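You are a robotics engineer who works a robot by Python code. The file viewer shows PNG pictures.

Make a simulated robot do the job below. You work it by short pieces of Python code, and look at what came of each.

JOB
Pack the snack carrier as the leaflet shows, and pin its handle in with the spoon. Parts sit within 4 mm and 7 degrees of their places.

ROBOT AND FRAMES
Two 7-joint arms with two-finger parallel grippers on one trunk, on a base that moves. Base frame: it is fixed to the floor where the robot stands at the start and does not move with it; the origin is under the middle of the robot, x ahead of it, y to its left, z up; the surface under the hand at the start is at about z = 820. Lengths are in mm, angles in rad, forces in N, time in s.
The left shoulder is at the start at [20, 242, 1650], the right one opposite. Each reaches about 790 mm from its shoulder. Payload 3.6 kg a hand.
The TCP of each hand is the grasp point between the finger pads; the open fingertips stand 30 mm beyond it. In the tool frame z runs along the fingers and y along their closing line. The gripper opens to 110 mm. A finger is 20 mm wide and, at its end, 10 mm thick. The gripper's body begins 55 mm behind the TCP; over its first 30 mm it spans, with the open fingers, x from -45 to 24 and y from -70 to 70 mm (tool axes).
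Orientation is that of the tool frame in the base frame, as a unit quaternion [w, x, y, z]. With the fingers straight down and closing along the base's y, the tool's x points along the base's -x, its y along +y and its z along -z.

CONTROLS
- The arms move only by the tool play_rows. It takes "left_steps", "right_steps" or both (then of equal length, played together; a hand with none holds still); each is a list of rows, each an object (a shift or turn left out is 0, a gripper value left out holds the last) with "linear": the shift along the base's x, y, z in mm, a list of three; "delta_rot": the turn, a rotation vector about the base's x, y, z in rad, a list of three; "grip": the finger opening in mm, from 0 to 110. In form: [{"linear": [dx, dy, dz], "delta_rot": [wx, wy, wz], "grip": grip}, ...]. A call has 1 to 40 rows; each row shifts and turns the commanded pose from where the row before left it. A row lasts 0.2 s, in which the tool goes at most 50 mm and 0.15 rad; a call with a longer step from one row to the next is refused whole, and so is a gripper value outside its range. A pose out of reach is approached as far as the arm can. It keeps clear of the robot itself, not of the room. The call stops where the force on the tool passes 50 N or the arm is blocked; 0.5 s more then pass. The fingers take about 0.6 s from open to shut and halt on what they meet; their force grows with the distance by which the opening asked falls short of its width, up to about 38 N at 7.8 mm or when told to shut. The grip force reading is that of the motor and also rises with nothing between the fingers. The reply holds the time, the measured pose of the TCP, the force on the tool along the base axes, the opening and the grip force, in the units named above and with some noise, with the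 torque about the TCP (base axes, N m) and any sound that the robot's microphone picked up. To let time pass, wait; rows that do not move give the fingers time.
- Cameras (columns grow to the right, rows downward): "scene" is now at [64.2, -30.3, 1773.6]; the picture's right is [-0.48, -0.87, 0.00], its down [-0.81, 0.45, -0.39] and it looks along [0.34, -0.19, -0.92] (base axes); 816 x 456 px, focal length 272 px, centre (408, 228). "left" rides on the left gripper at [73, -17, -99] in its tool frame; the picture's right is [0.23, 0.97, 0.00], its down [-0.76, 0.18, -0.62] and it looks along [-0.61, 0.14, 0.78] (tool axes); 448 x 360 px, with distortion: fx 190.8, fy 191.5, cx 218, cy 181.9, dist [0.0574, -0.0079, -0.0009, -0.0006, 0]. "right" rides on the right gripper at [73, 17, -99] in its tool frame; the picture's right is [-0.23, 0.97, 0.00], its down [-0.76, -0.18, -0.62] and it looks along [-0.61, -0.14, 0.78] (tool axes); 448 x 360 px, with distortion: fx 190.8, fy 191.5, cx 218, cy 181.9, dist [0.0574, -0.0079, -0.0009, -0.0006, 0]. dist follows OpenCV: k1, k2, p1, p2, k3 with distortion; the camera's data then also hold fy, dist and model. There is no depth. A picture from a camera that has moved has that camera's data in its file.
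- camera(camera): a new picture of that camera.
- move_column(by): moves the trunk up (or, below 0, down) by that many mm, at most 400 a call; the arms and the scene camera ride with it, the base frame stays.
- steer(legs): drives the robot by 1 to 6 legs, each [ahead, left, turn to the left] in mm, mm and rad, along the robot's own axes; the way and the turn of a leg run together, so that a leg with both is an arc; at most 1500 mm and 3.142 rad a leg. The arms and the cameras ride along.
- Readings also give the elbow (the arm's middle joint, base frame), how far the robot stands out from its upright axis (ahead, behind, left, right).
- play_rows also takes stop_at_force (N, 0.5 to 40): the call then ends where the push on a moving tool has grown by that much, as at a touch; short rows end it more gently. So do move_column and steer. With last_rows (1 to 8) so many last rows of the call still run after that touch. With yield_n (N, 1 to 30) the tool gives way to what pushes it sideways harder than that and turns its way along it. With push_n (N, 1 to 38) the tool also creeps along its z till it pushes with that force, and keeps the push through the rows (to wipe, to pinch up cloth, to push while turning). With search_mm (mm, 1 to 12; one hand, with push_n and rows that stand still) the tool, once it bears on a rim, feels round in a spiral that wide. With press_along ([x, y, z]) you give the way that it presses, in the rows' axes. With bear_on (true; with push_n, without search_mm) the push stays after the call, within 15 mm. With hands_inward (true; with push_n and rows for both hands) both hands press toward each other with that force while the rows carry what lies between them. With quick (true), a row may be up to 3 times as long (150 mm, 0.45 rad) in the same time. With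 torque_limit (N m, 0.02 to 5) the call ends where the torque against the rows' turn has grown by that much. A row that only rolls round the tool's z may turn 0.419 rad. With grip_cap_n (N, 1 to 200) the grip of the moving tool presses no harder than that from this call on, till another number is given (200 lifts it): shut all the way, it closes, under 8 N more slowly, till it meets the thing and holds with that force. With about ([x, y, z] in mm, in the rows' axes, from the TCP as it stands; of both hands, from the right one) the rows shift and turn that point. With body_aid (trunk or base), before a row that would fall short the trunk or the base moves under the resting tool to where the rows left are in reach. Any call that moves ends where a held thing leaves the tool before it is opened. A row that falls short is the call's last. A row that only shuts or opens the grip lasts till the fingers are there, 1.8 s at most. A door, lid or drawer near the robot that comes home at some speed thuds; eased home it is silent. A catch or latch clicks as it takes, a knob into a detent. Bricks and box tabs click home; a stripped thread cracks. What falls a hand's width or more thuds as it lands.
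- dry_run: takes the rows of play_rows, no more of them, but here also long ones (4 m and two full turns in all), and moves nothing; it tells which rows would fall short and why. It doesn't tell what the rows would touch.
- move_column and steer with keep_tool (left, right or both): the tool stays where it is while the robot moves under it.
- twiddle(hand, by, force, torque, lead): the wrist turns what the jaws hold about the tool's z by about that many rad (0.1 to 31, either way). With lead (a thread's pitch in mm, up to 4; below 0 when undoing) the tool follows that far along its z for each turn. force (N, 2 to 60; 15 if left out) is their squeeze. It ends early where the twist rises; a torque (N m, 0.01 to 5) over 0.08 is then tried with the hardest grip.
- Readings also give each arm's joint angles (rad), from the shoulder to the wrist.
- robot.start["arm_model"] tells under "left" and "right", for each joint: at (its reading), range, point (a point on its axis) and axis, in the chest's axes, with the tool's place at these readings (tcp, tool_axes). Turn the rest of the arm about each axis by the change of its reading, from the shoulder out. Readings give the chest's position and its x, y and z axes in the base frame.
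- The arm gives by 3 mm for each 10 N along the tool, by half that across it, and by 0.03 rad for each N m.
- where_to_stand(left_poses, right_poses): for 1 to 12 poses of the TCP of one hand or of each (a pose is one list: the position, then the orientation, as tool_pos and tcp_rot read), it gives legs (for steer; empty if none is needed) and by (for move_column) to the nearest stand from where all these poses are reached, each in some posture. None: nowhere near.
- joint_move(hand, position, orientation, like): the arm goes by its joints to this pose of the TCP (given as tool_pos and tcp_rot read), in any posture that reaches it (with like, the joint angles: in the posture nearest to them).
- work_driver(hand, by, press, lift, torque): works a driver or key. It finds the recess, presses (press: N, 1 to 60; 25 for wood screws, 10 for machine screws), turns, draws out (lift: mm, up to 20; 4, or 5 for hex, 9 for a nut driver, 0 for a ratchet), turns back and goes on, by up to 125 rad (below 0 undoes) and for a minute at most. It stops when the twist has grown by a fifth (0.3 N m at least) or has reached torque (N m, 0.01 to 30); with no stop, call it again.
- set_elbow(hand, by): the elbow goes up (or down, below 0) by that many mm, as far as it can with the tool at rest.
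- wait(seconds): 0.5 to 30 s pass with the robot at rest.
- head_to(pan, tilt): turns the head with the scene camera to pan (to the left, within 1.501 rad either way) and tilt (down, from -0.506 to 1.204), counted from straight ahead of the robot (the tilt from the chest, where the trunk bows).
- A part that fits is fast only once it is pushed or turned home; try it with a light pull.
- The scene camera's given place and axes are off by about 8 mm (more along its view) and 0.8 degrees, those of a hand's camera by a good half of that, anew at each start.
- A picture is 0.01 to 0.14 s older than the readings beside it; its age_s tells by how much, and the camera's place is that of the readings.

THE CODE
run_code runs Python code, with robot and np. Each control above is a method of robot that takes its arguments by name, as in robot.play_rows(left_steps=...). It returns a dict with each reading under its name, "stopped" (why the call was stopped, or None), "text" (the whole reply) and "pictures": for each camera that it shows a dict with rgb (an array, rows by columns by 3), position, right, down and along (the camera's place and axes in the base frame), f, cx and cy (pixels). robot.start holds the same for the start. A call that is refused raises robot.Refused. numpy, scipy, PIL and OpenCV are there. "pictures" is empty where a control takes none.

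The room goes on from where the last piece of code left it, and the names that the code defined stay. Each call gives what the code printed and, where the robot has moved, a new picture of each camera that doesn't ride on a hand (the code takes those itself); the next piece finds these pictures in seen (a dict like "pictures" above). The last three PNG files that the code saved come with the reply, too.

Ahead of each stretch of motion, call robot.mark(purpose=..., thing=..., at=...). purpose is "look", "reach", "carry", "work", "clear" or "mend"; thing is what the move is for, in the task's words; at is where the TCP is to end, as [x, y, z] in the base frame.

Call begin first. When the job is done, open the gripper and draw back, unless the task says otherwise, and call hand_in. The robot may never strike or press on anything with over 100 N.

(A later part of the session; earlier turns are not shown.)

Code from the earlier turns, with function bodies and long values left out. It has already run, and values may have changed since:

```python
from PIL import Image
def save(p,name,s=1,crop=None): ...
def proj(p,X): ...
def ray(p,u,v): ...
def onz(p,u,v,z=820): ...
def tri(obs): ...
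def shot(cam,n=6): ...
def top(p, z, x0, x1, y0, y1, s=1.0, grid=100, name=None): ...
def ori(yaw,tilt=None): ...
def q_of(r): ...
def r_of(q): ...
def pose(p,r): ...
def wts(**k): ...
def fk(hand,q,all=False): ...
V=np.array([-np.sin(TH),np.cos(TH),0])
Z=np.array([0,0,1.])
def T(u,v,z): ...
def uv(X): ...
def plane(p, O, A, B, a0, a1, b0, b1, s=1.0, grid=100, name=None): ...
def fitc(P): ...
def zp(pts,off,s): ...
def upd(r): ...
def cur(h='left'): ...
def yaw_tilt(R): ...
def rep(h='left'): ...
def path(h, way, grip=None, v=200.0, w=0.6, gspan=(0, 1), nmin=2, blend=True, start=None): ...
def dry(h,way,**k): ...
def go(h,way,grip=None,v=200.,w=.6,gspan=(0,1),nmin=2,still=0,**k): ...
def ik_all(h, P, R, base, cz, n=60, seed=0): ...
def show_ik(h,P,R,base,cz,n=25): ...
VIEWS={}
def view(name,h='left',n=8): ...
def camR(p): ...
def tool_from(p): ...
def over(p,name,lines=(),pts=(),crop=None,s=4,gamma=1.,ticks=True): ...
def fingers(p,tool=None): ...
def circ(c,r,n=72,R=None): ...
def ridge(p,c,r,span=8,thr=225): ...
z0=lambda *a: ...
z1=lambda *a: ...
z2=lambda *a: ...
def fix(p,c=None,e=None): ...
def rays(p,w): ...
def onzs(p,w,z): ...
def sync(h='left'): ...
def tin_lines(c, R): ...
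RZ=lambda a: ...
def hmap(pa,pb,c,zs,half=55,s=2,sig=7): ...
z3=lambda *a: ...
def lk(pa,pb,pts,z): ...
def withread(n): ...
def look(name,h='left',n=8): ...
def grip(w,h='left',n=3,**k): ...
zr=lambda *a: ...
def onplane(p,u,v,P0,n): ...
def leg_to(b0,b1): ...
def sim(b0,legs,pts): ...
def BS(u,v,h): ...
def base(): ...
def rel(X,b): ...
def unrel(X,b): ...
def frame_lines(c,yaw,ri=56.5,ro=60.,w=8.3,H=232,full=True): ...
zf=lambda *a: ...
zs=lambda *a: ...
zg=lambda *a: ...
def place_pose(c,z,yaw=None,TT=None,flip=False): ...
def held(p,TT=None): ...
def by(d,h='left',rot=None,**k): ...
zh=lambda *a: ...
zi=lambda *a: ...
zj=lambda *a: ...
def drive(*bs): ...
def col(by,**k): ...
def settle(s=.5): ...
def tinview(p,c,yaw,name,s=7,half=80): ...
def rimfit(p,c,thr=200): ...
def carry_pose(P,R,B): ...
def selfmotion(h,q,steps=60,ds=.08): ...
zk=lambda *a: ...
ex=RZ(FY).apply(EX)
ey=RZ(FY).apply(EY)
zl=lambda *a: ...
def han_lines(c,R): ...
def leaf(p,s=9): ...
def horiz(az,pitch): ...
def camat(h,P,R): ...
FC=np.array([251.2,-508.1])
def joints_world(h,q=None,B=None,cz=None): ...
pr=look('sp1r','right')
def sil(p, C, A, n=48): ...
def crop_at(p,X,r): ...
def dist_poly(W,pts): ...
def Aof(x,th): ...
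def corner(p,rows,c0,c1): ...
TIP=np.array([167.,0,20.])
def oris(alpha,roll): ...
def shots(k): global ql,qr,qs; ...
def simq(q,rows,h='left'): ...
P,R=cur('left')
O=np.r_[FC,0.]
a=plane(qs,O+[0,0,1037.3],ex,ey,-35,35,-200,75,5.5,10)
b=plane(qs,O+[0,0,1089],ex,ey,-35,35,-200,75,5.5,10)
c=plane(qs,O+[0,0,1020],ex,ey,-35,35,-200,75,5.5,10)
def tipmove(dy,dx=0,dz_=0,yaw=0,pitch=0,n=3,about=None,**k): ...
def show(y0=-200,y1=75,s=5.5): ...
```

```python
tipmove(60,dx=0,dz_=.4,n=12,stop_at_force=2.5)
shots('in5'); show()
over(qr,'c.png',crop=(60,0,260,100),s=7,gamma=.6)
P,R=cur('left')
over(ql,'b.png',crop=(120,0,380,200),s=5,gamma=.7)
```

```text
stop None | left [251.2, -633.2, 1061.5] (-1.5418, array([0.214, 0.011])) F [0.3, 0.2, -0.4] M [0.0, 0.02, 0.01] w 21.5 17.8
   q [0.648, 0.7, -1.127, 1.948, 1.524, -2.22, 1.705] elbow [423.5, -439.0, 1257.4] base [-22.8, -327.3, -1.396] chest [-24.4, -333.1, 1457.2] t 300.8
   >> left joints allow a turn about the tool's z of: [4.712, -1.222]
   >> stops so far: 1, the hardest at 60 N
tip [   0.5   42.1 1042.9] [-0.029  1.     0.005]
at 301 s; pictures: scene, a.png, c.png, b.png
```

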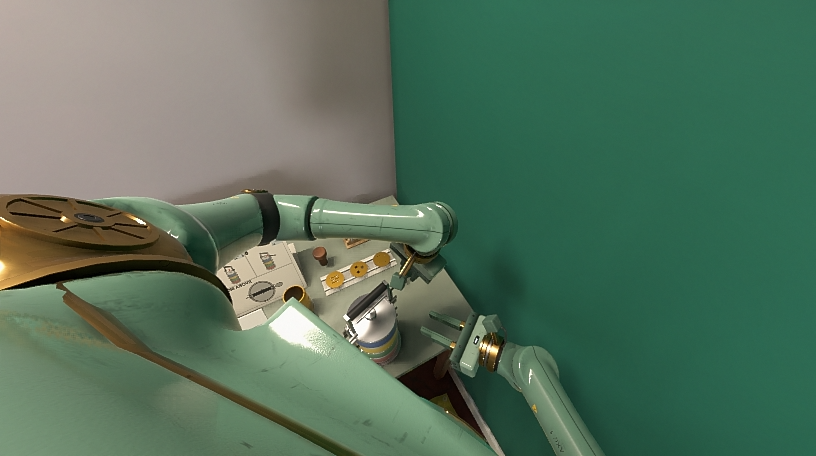

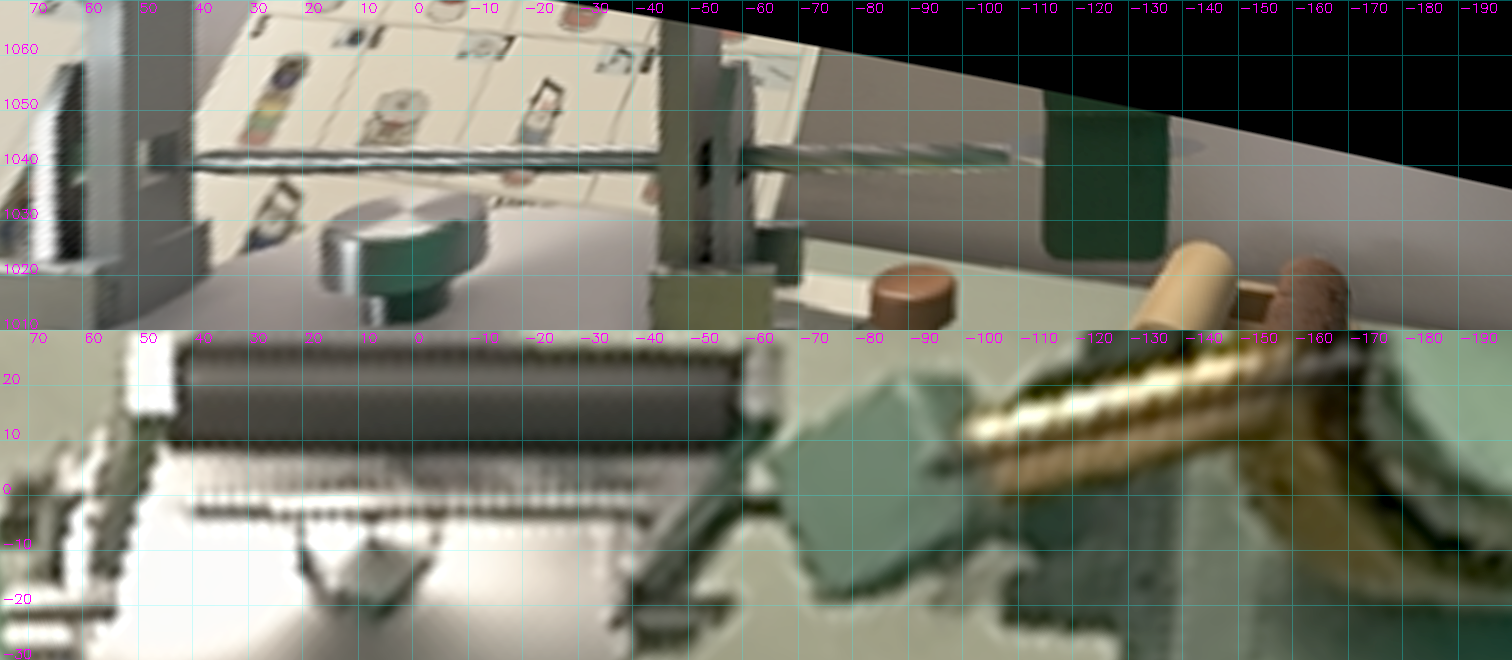

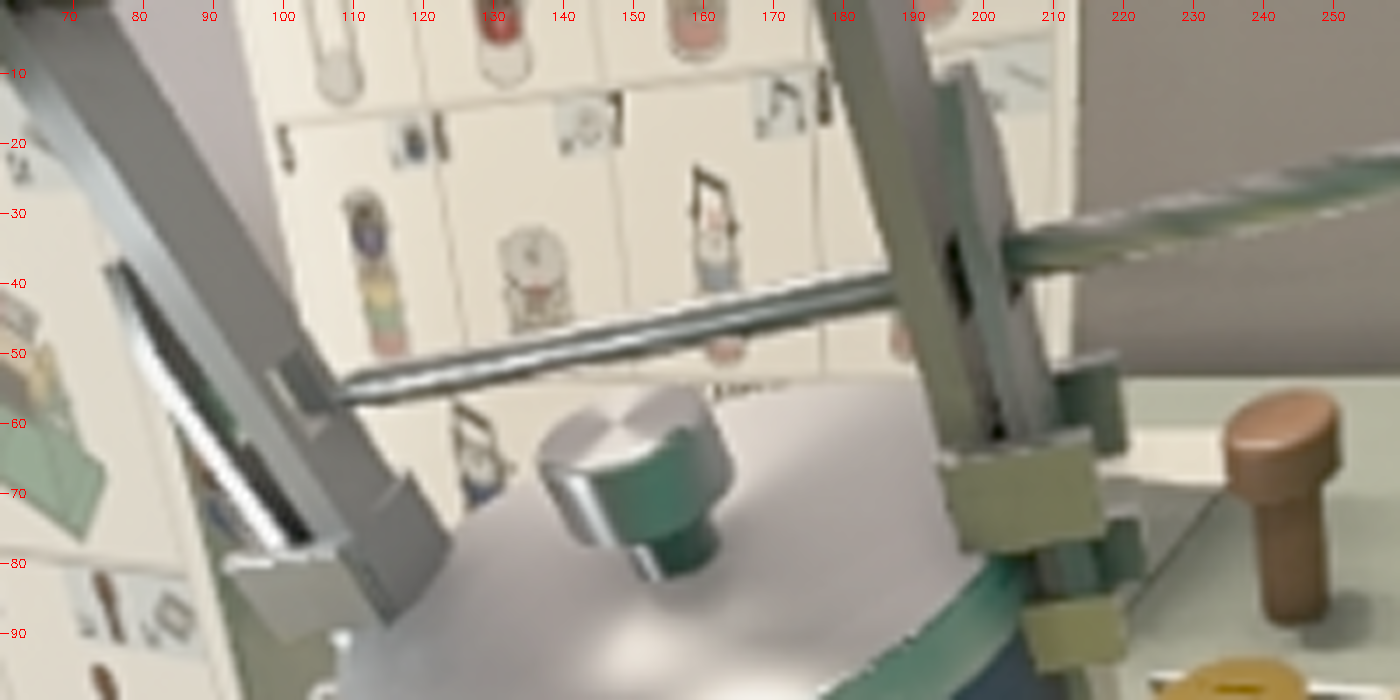

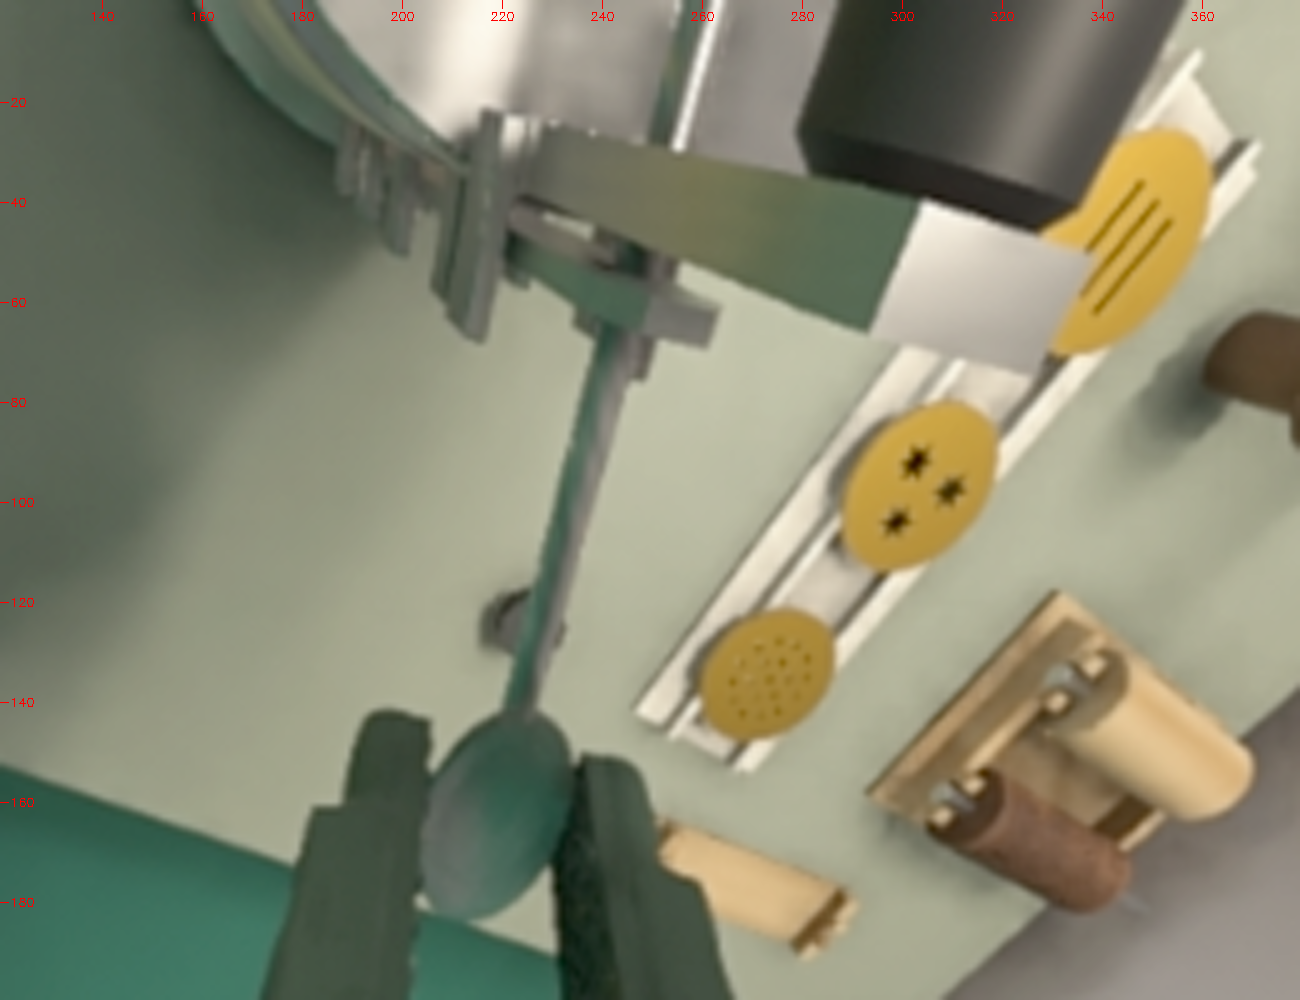

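```python
# centre of the FROM ABOVE panel from the present head picture and the right camera's earlier one
Xp,e=tri([(qs,261,291.5),(pr,195.5,125.5)]); print(Xp,uv(Xp),e)
cand=[]
for k,p in VIEWS.items():
    try:
        d=Xp-p['position']
        if d@p['along']<=0: continue
        w=proj(p,Xp); H,W=p['rgb'].shape[:2]
        if 10<w[0]<W-10 and 5<w[1]<H-5 and (p['hand']=='scene' or w[1]<230):
            cand.append((np.linalg.norm(proj(p,Xp+V*30)-proj(p,Xp-V*30))/60,k,w))
    except Exception as ex_: pass
cand.sort(key=lambda a:-a[0]); print([(round(a,2),k) for a,k,w in cand[:14]])
N_=(T(770,0,1098)-T(640,0,820)); N_/=np.linalg.norm(N_)
ims=[plane(VIEWS[k],Xp,N_,V,-45,45,-70,60,4,0) for a,k,w in cand[:12]]
Image.fromarray(np.vstack([np.hstack(ims[i:i+3]) for i in(0,3,6,9)])).save('a.png')
```

```text
[ 579.764 -355.185  873.851] [ 657.985 -171.281  873.851] [array([ 0.1, -1.7]), array([-0.8,  1.1])]
[(np.float64(1.22), 'G6'), (np.float64(1.22), 'G7'), (np.float64(0.7), 'K4'), (np.float64(0.7), 'K3'), (np.float64(0.66), 'K2'), (np.float64(0.64), 'L0'), (np.float64(0.55), 'K5'), (np.float64(0.53), 'K1'), (np.float64(0.49), 'H1'), (np.float64(0.45), 'D8'), (np.float64(0.42), 'S2'), (np.float64(0.42), 'D7'), (np.float64(0.41), 'D6'), (np.float64(0.4), 'D10')]
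at 301 s; pictures: a.png
```

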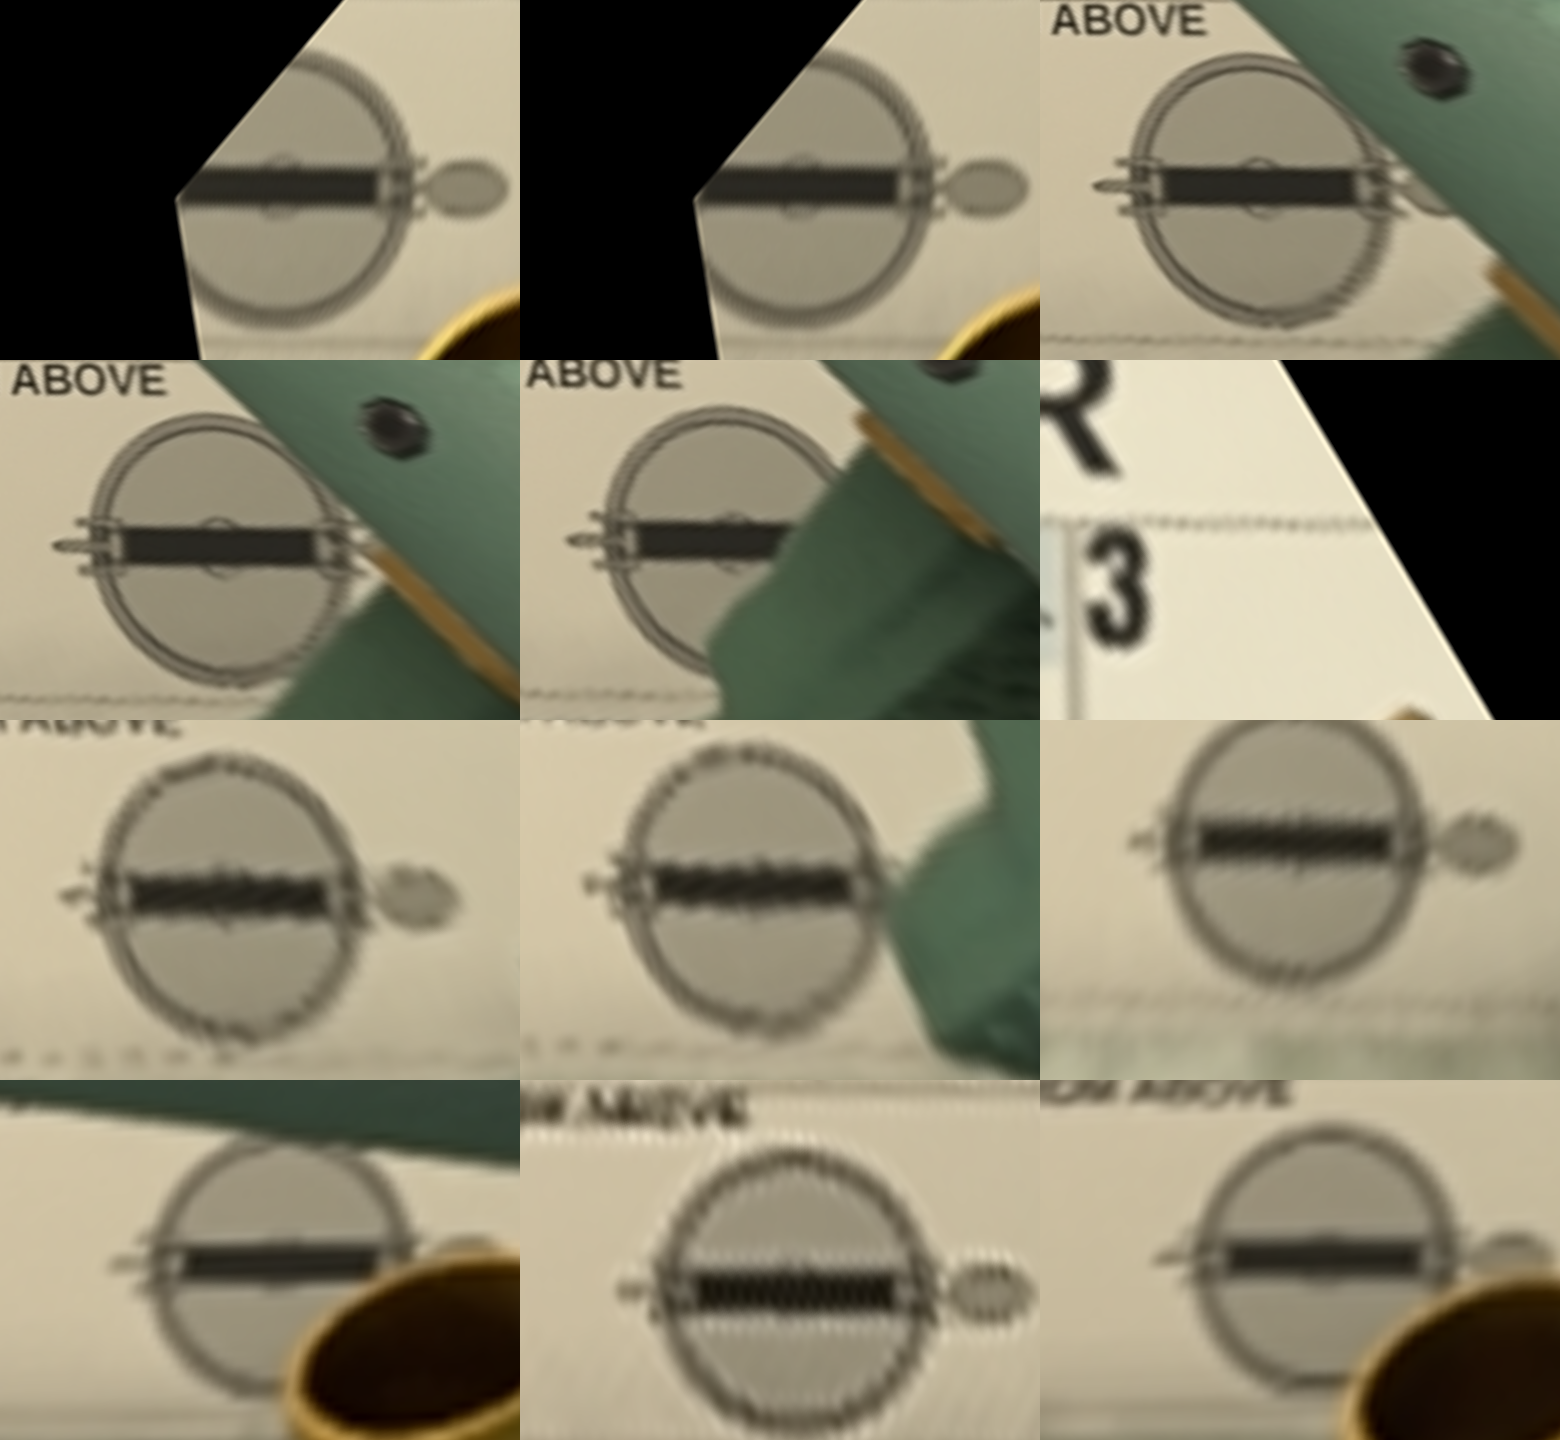

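```python
tipmove(37,dx=-.3,dz_=.1,n=8,stop_at_force=2.5)
shots('in6'); show(-130,100,6.5)
over(qr,'c.png',crop=(50,0,290,100),s=6,gamma=.6)
over(ql,'b.png',crop=(120,0,380,200),s=5,gamma=.7)
```

```text
stop None | left [249.2, -595.4, 1061.9] (-1.5418, array([0.216, 0.011])) F [-0.1, -0.3, 0.6] M [-0.03, 0.0, -0.03] w 21.5 18.4
   q [0.6, 0.766, -1.161, 2.077, 1.513, -2.227, 1.789] elbow [440.9, -419.6, 1260.5] base [-22.8, -327.3, -1.396] chest [-24.5, -333.1, 1457.2] t 302.8
   >> left joints allow a turn about the tool's z of: [4.712, -1.222]
   >> stops so far: 1, the hardest at 60 N
tip [  -0.5   79.9 1043.3] [-0.029  1.     0.005]
at 303 s; pictures: scene, a.png, c.png, b.png
```

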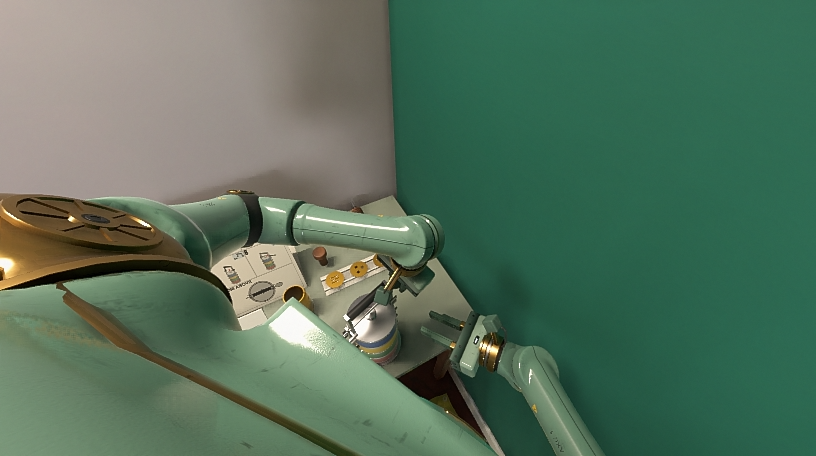

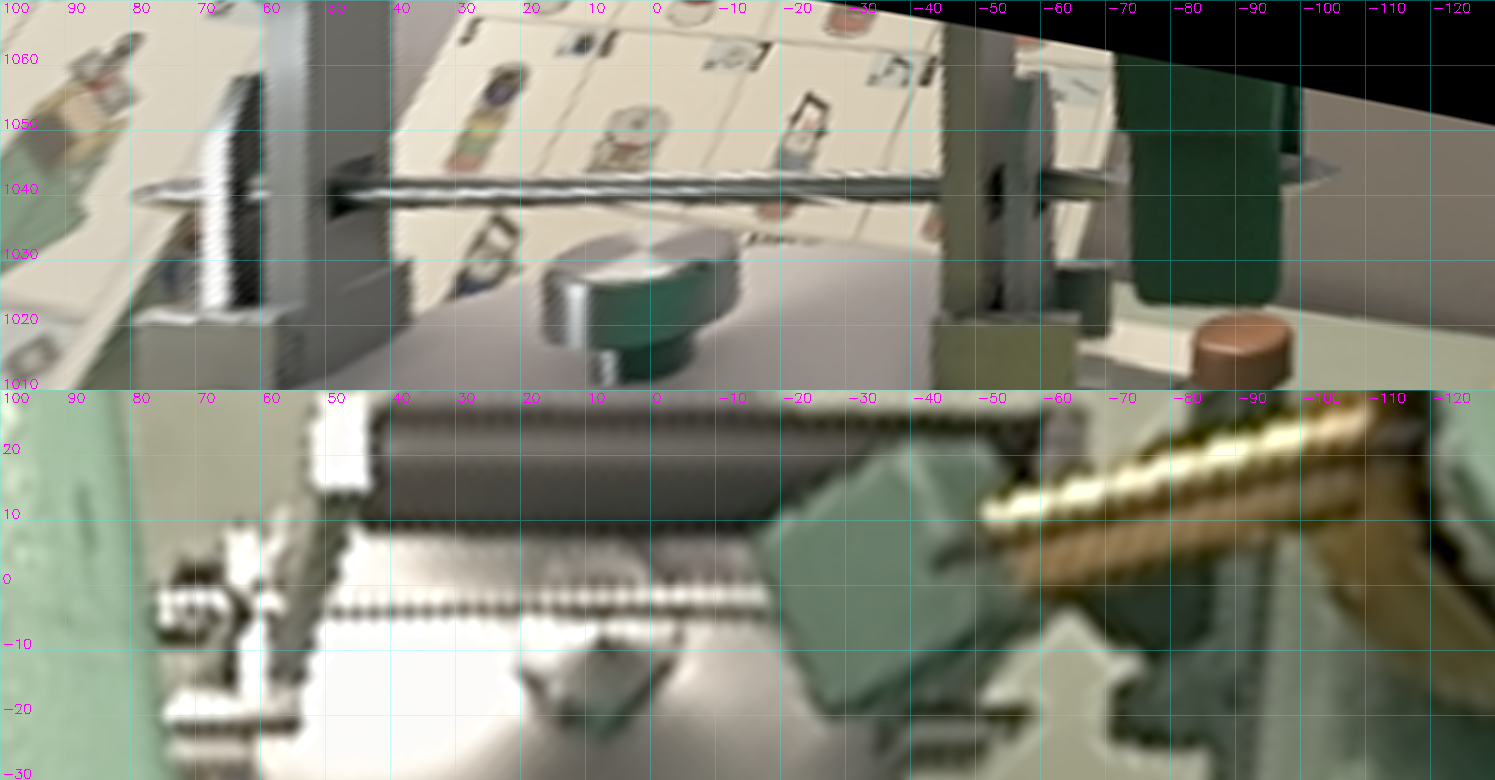

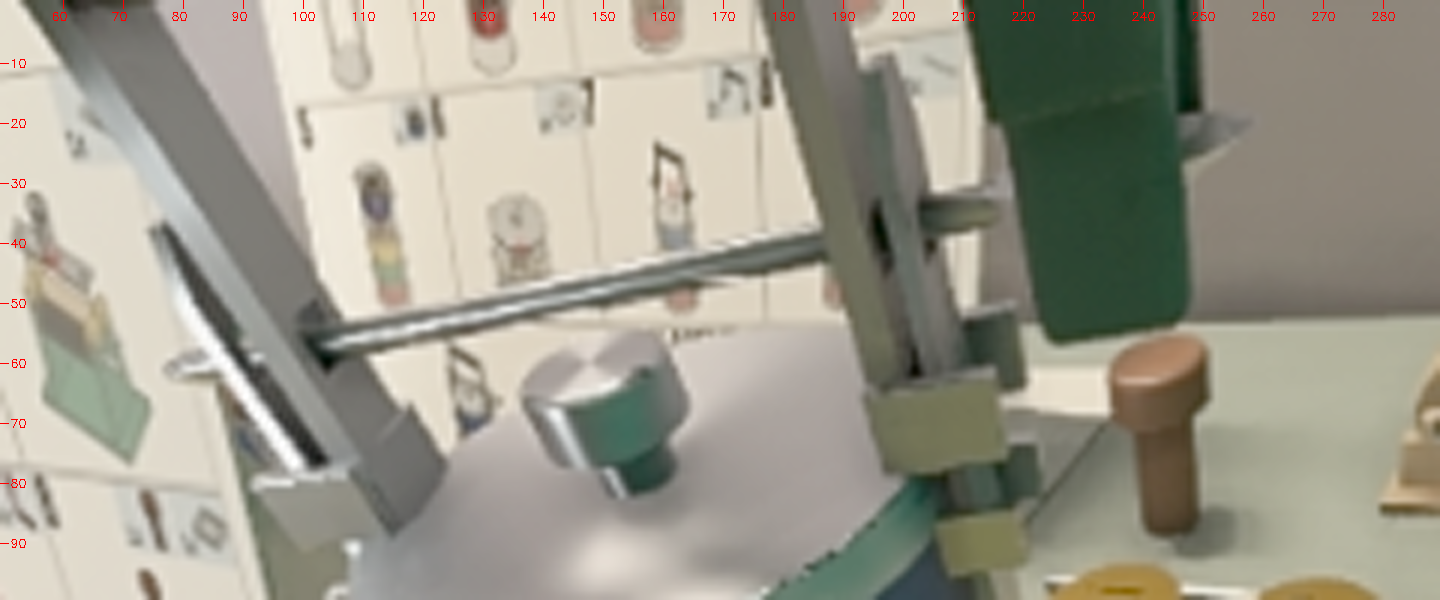

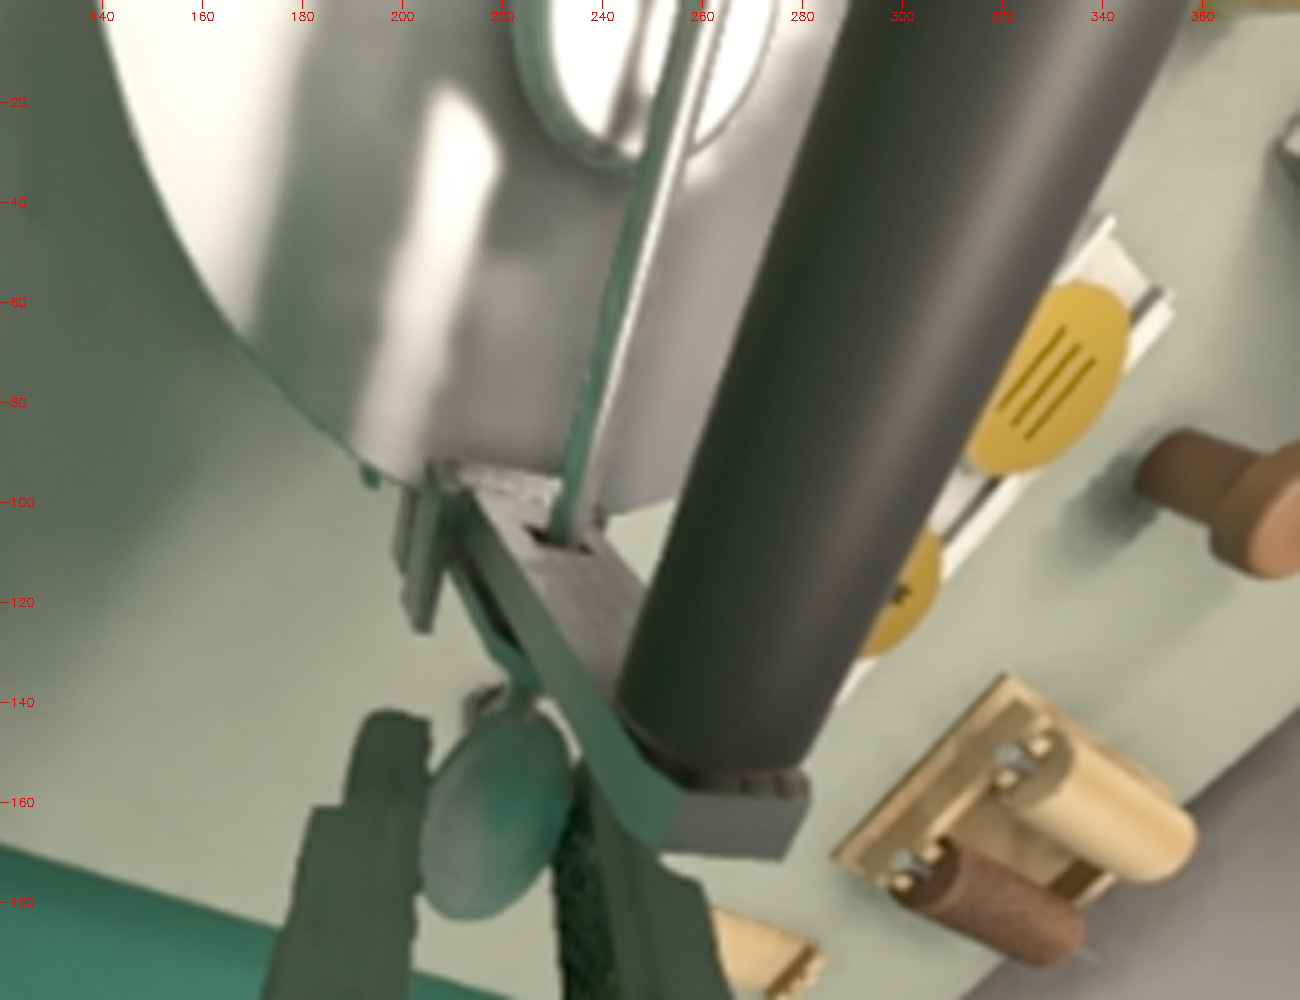

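```python
q5=look_=VIEWS['in5']; q5=fix(dict(q5,tool=(q5['tp'],q5['tr'])))
g=lambda a:(255*(a/255.)**.7).astype(np.uint8)
ims=[]
for z in(1042.,1045.5,1058.5):
    ims.append(np.hstack([plane(p,O+[0,0,z],ey,-ex,-75,-35,-18,18,11,5) for p in(q5,ql)]))
Image.fromarray(g(np.vstack(ims))).save('a.png')
Image.fromarray(g(np.vstack([np.hstack([plane(fix(dict(VIEWS[k],tool=(VIEWS[k]['tp'],VIEWS[k]['tr']))),O,Z,ey,1030,1052,a,a+45,15,2) for a in(38,-85)]) for k in('in2r','in6r')]))).save('b.png')
```

```text
at 303 s; pictures: a.png, b.png
```

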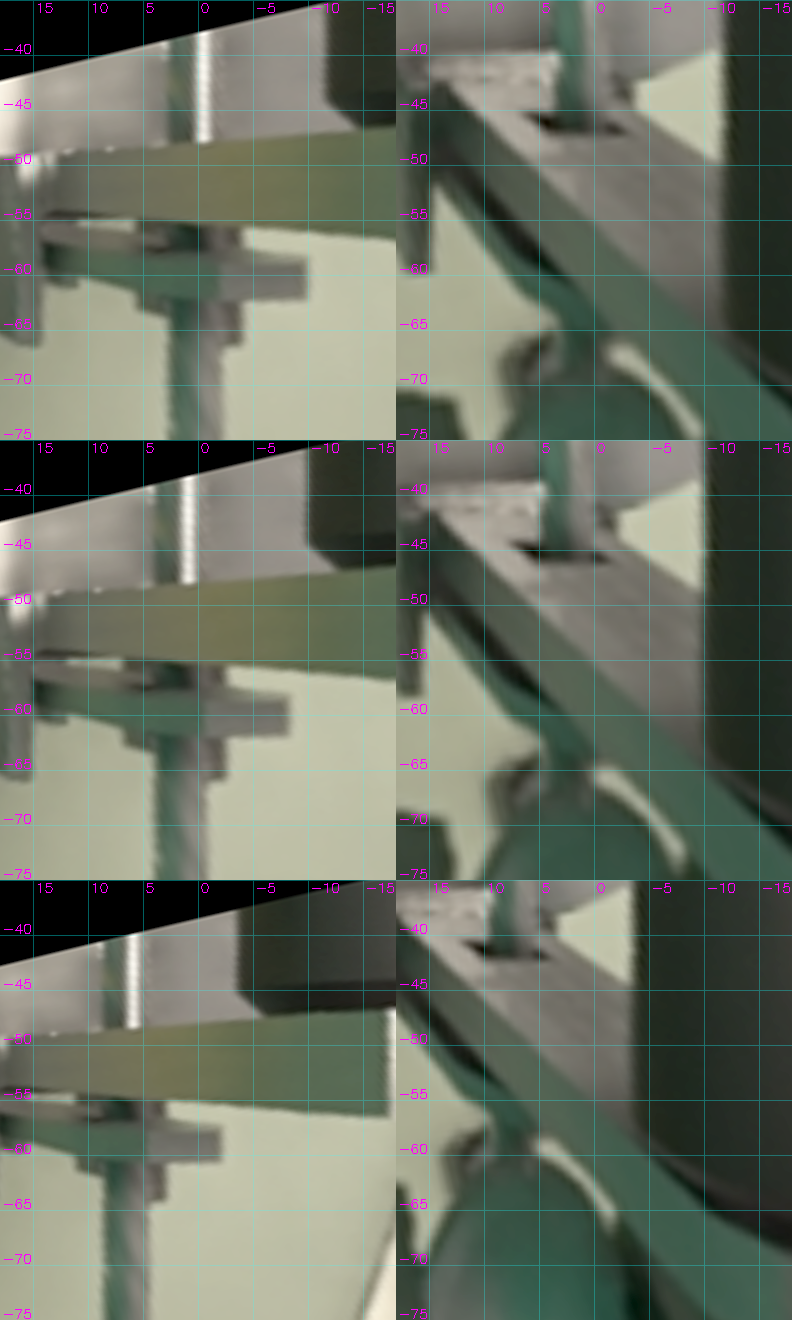

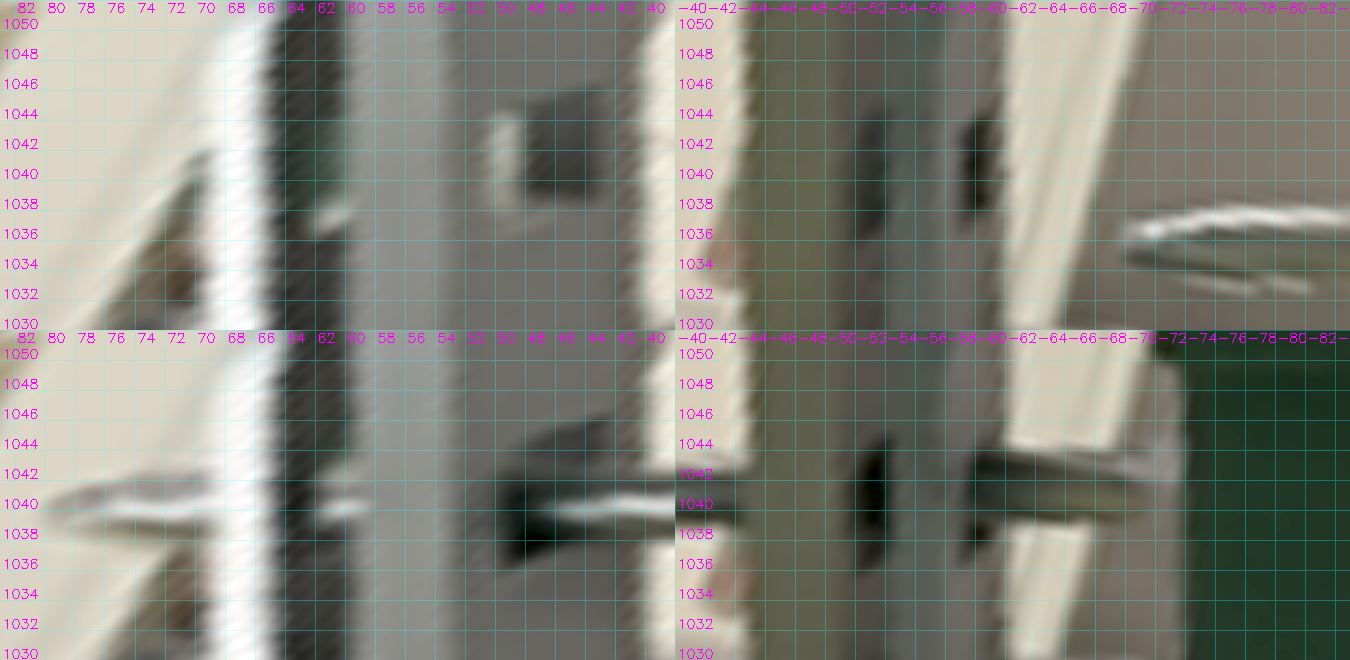

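```python
P,R=cur('left'); d=.6*ex-1.7*Z; w=.04*ey
robot.mark(purpose='work',thing='spoon',at=[float(a) for a in P+d+.8*ex])
rows=[dict(linear=[float(a) for a in d/3],delta_rot=[float(a) for a in w/3])]*3+[{'linear':[0,0,0]}]*2
r=upd(robot.play_rows(left_steps=rows,about=[float(a) for a in R.apply([28,0,21])],stop_at_force=2.5)); rep('left'); print(r.get('left_mean force'))
shots('in7')
ims=[]
for z in(1040.5,1045.5):
    ims.append(np.hstack([plane(p,O+[0,0,z],ey,-ex,-75,-35,-18,18,11,5) for p in(fix(dict(VIEWS['in6'],tool=(VIEWS['in6']['tp'],VIEWS['in6']['tr']))),ql)]))
Image.fromarray(g(np.vstack(ims))).save('a.png')
Image.fromarray(g(np.vstack([np.hstack([plane(fix(dict(VIEWS[k],tool=(VIEWS[k]['tp'],VIEWS[k]['tr']))),O,Z,ey,1030,1052,a,a+45,15,2) for a in(38,-85)]) for k in('in6r','in7r')]))).save('b.png')
```

```text
stop None | left [251.7, -596.3, 1060.0] (-1.5419, array([0.18 , 0.011])) F [0.6, -0.5, -0.2] M [-0.01, 0.01, 0.0] w 21.5 17.3
   q [0.581, 0.778, -1.134, 2.073, 1.491, -2.168, 1.73] elbow [436.6, -413.0, 1258.1] base [-22.8, -327.3, -1.396] chest [-24.6, -333.2, 1457.2] t 303.9
   >> left joints allow a turn about the tool's z of: [4.712, -1.222]
   >> stops so far: 1, the hardest at 60 N
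[0.02, 0.04, 0.12]
at 304 s; pictures: scene, a.png, b.png
```

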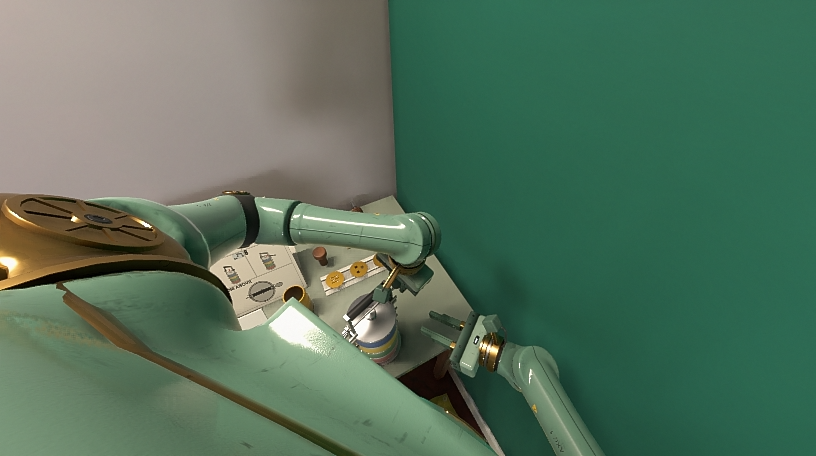

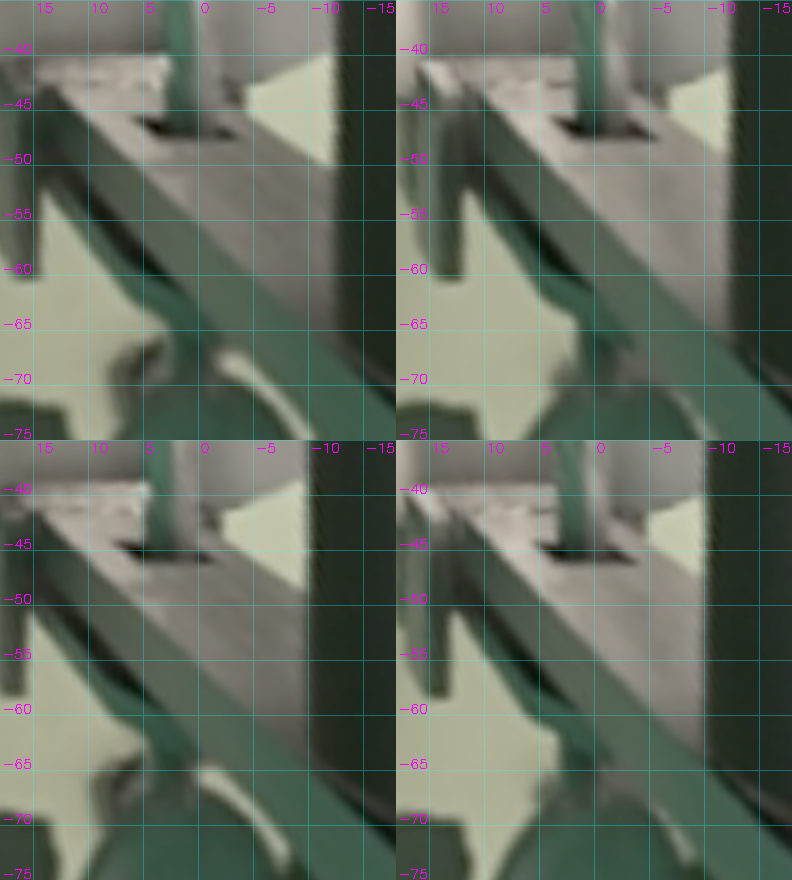

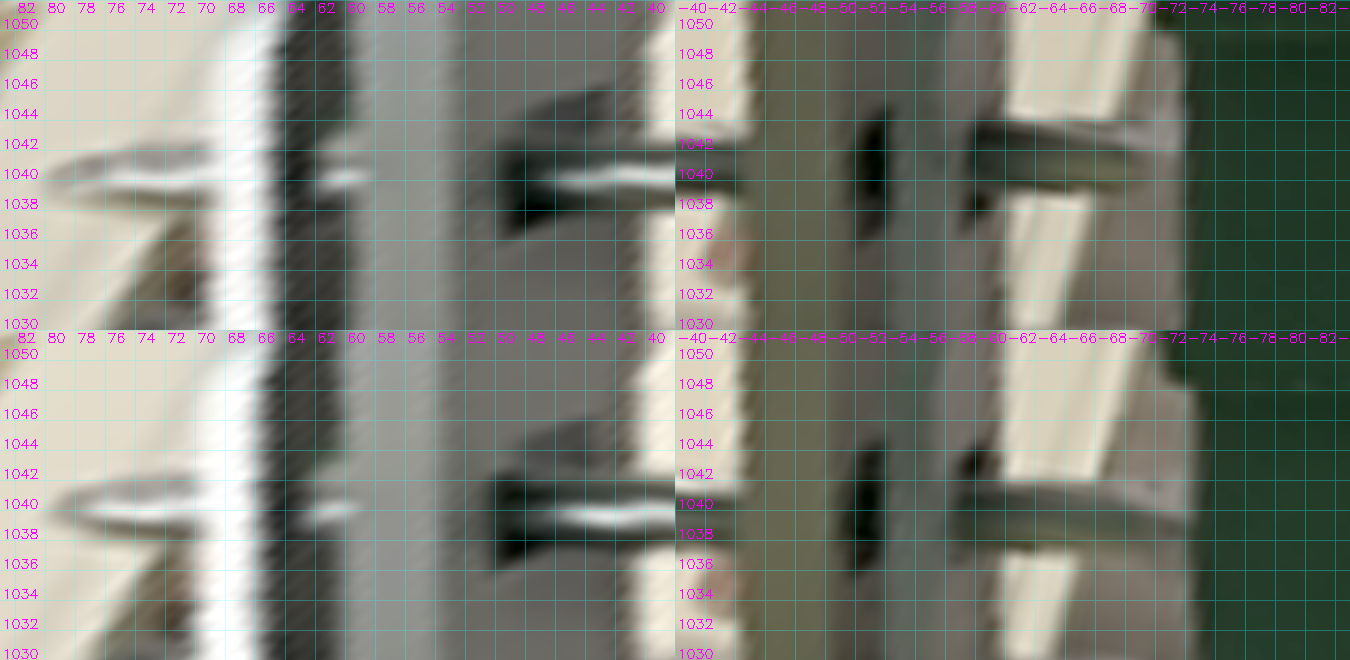

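```python
rows=[dict(linear=[float(a) for a in .55*ex])]*2+[{'linear':[0,0,0]}]*2
r=upd(robot.play_rows(left_steps=rows,stop_at_force=2.5)); rep('left'); print(r.get('left_mean force'))
shots('in8')
F_=lambda k:fix(dict(VIEWS[k],tool=(VIEWS[k]['tp'],VIEWS[k]['tr'])))
Image.fromarray(g(np.vstack([np.hstack([plane(F_(k),O+[0,0,z],ey,-ex,-75,-35,-18,18,11,5) for k in('in7','in8')]) for z in(1039,1045)]))).save('a.png')
Image.fromarray(g(np.vstack([np.hstack([plane(F_(k),O,Z,ey,1030,1052,a,a+45,15,2) for a in(38,-85)]) for k in('in7r','in8r')]))).save('b.png')
```

```text
stop None | left [252.2, -597.0, 1059.8] (-1.542, array([0.179, 0.01 ])) F [0.1, 0.3, 0.4] M [0.0, 0.01, 0.01] w 21.3 17.6
   q [0.579, 0.782, -1.133, 2.075, 1.489, -2.164, 1.728] elbow [439.6, -411.2, 1258.2] base [-22.8, -327.3, -1.396] chest [-24.6, -333.2, 1457.2] t 304.9
   >> left joints allow a turn about the tool's z of: [4.712, -1.222]
   >> stops so far: 1, the hardest at 60 N
[-0.36, -0.24, 0.28]
at 305 s; pictures: scene, a.png, b.png
```

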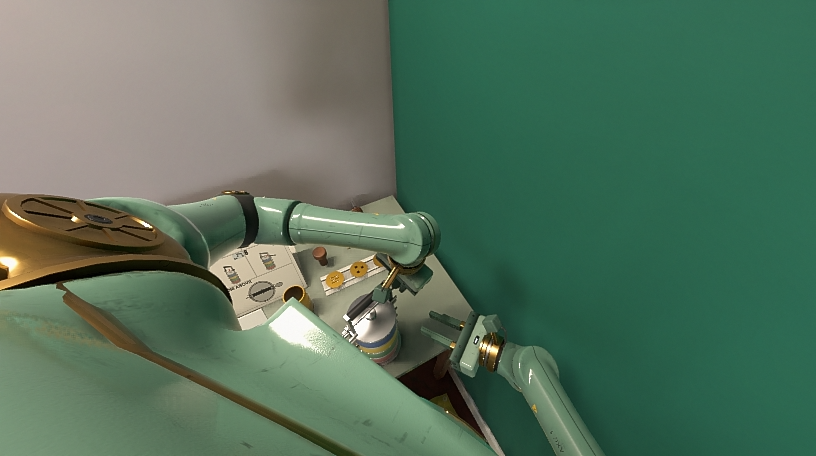

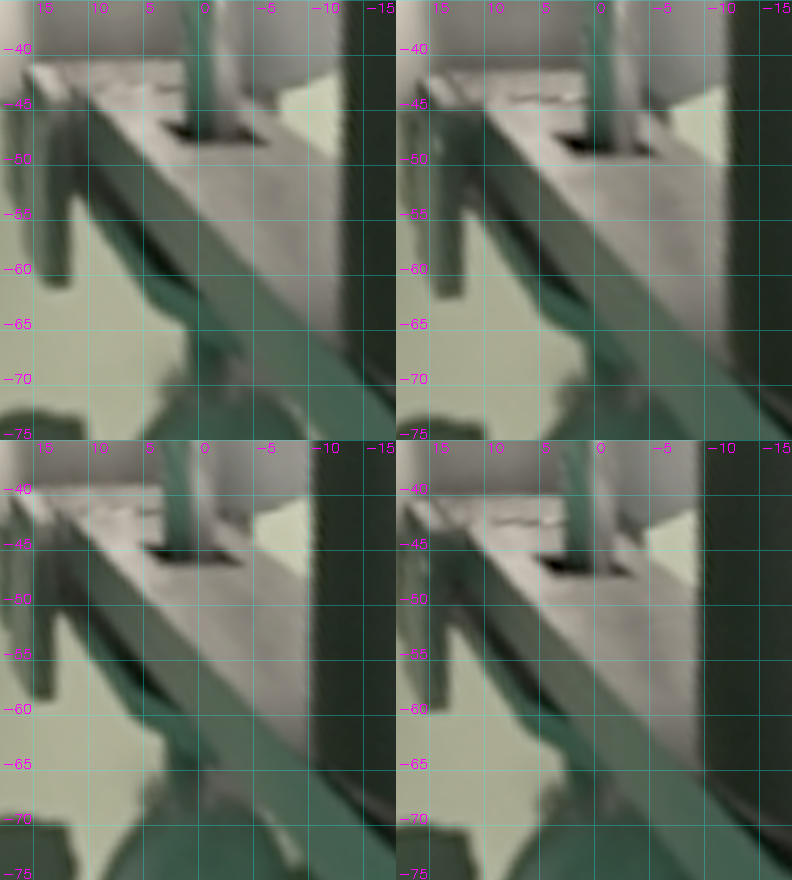

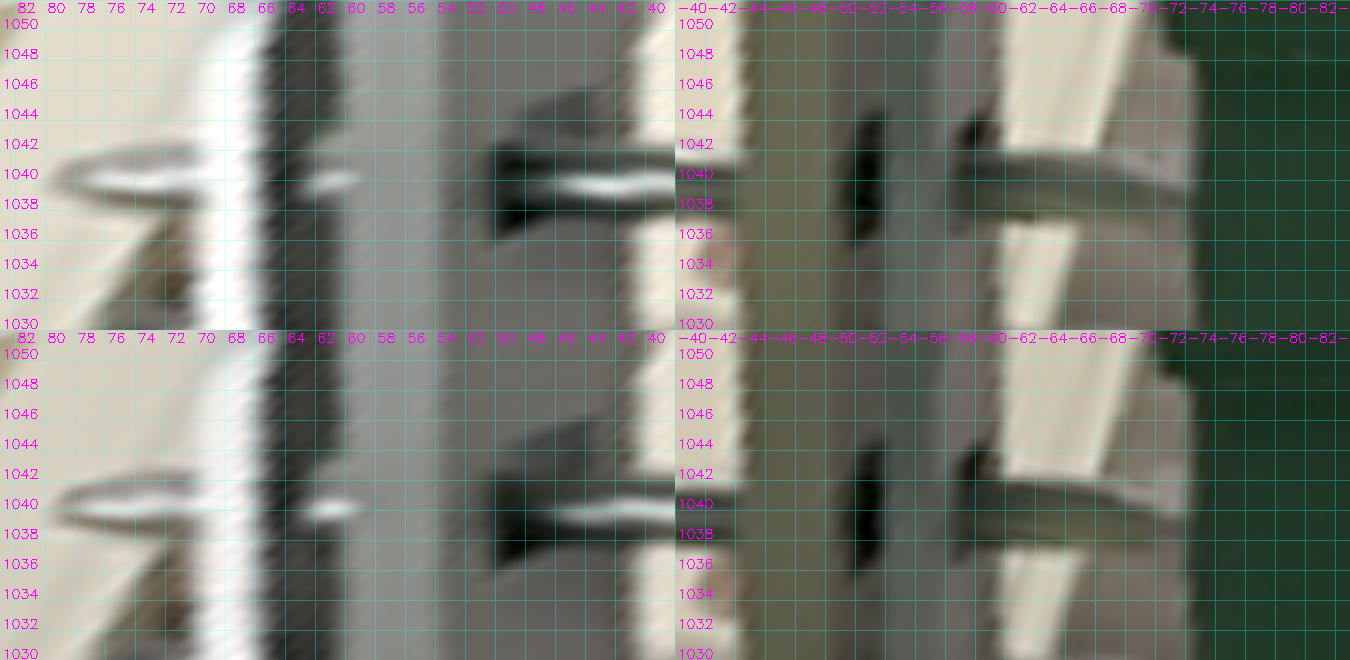

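```python
P,R=cur('left'); PC=P+np.array([25,-55,125.])
robot.mark(purpose='clear',thing='spoon',at=[float(a) for a in PC])
r=upd(robot.play_rows(left_steps=[{'grip':26},{'grip':50}])); rep('left')
shots('in9'); show(-130,100,6.5)
Image.fromarray(np.hstack([over(F_(k),None,crop=(180,90,270,200),s=8,gamma=.6) for k in('in8','in9')])).save('b.png')
```

```text
stop None | left [252.6, -597.5, 1059.6] (-1.5419, array([0.18 , 0.011])) F [0.4, 0.8, -0.4] M [-0.02, -0.02, 0.01] w 50.4 0.1
   q [0.581, 0.782, -1.133, 2.073, 1.491, -2.164, 1.724] elbow [439.6, -411.2, 1258.2] base [-22.8, -327.3, -1.396] chest [-24.5, -333.2, 1457.2] t 305.9
   >> left joints allow a turn about the tool's z of: [4.712, -1.222]
   >> stops so far: 1, the hardest at 60 N
tip [   2.1   77.7 1040.9] [-0.029  1.     0.006]
at 306 s; pictures: scene, a.png, b.png
```

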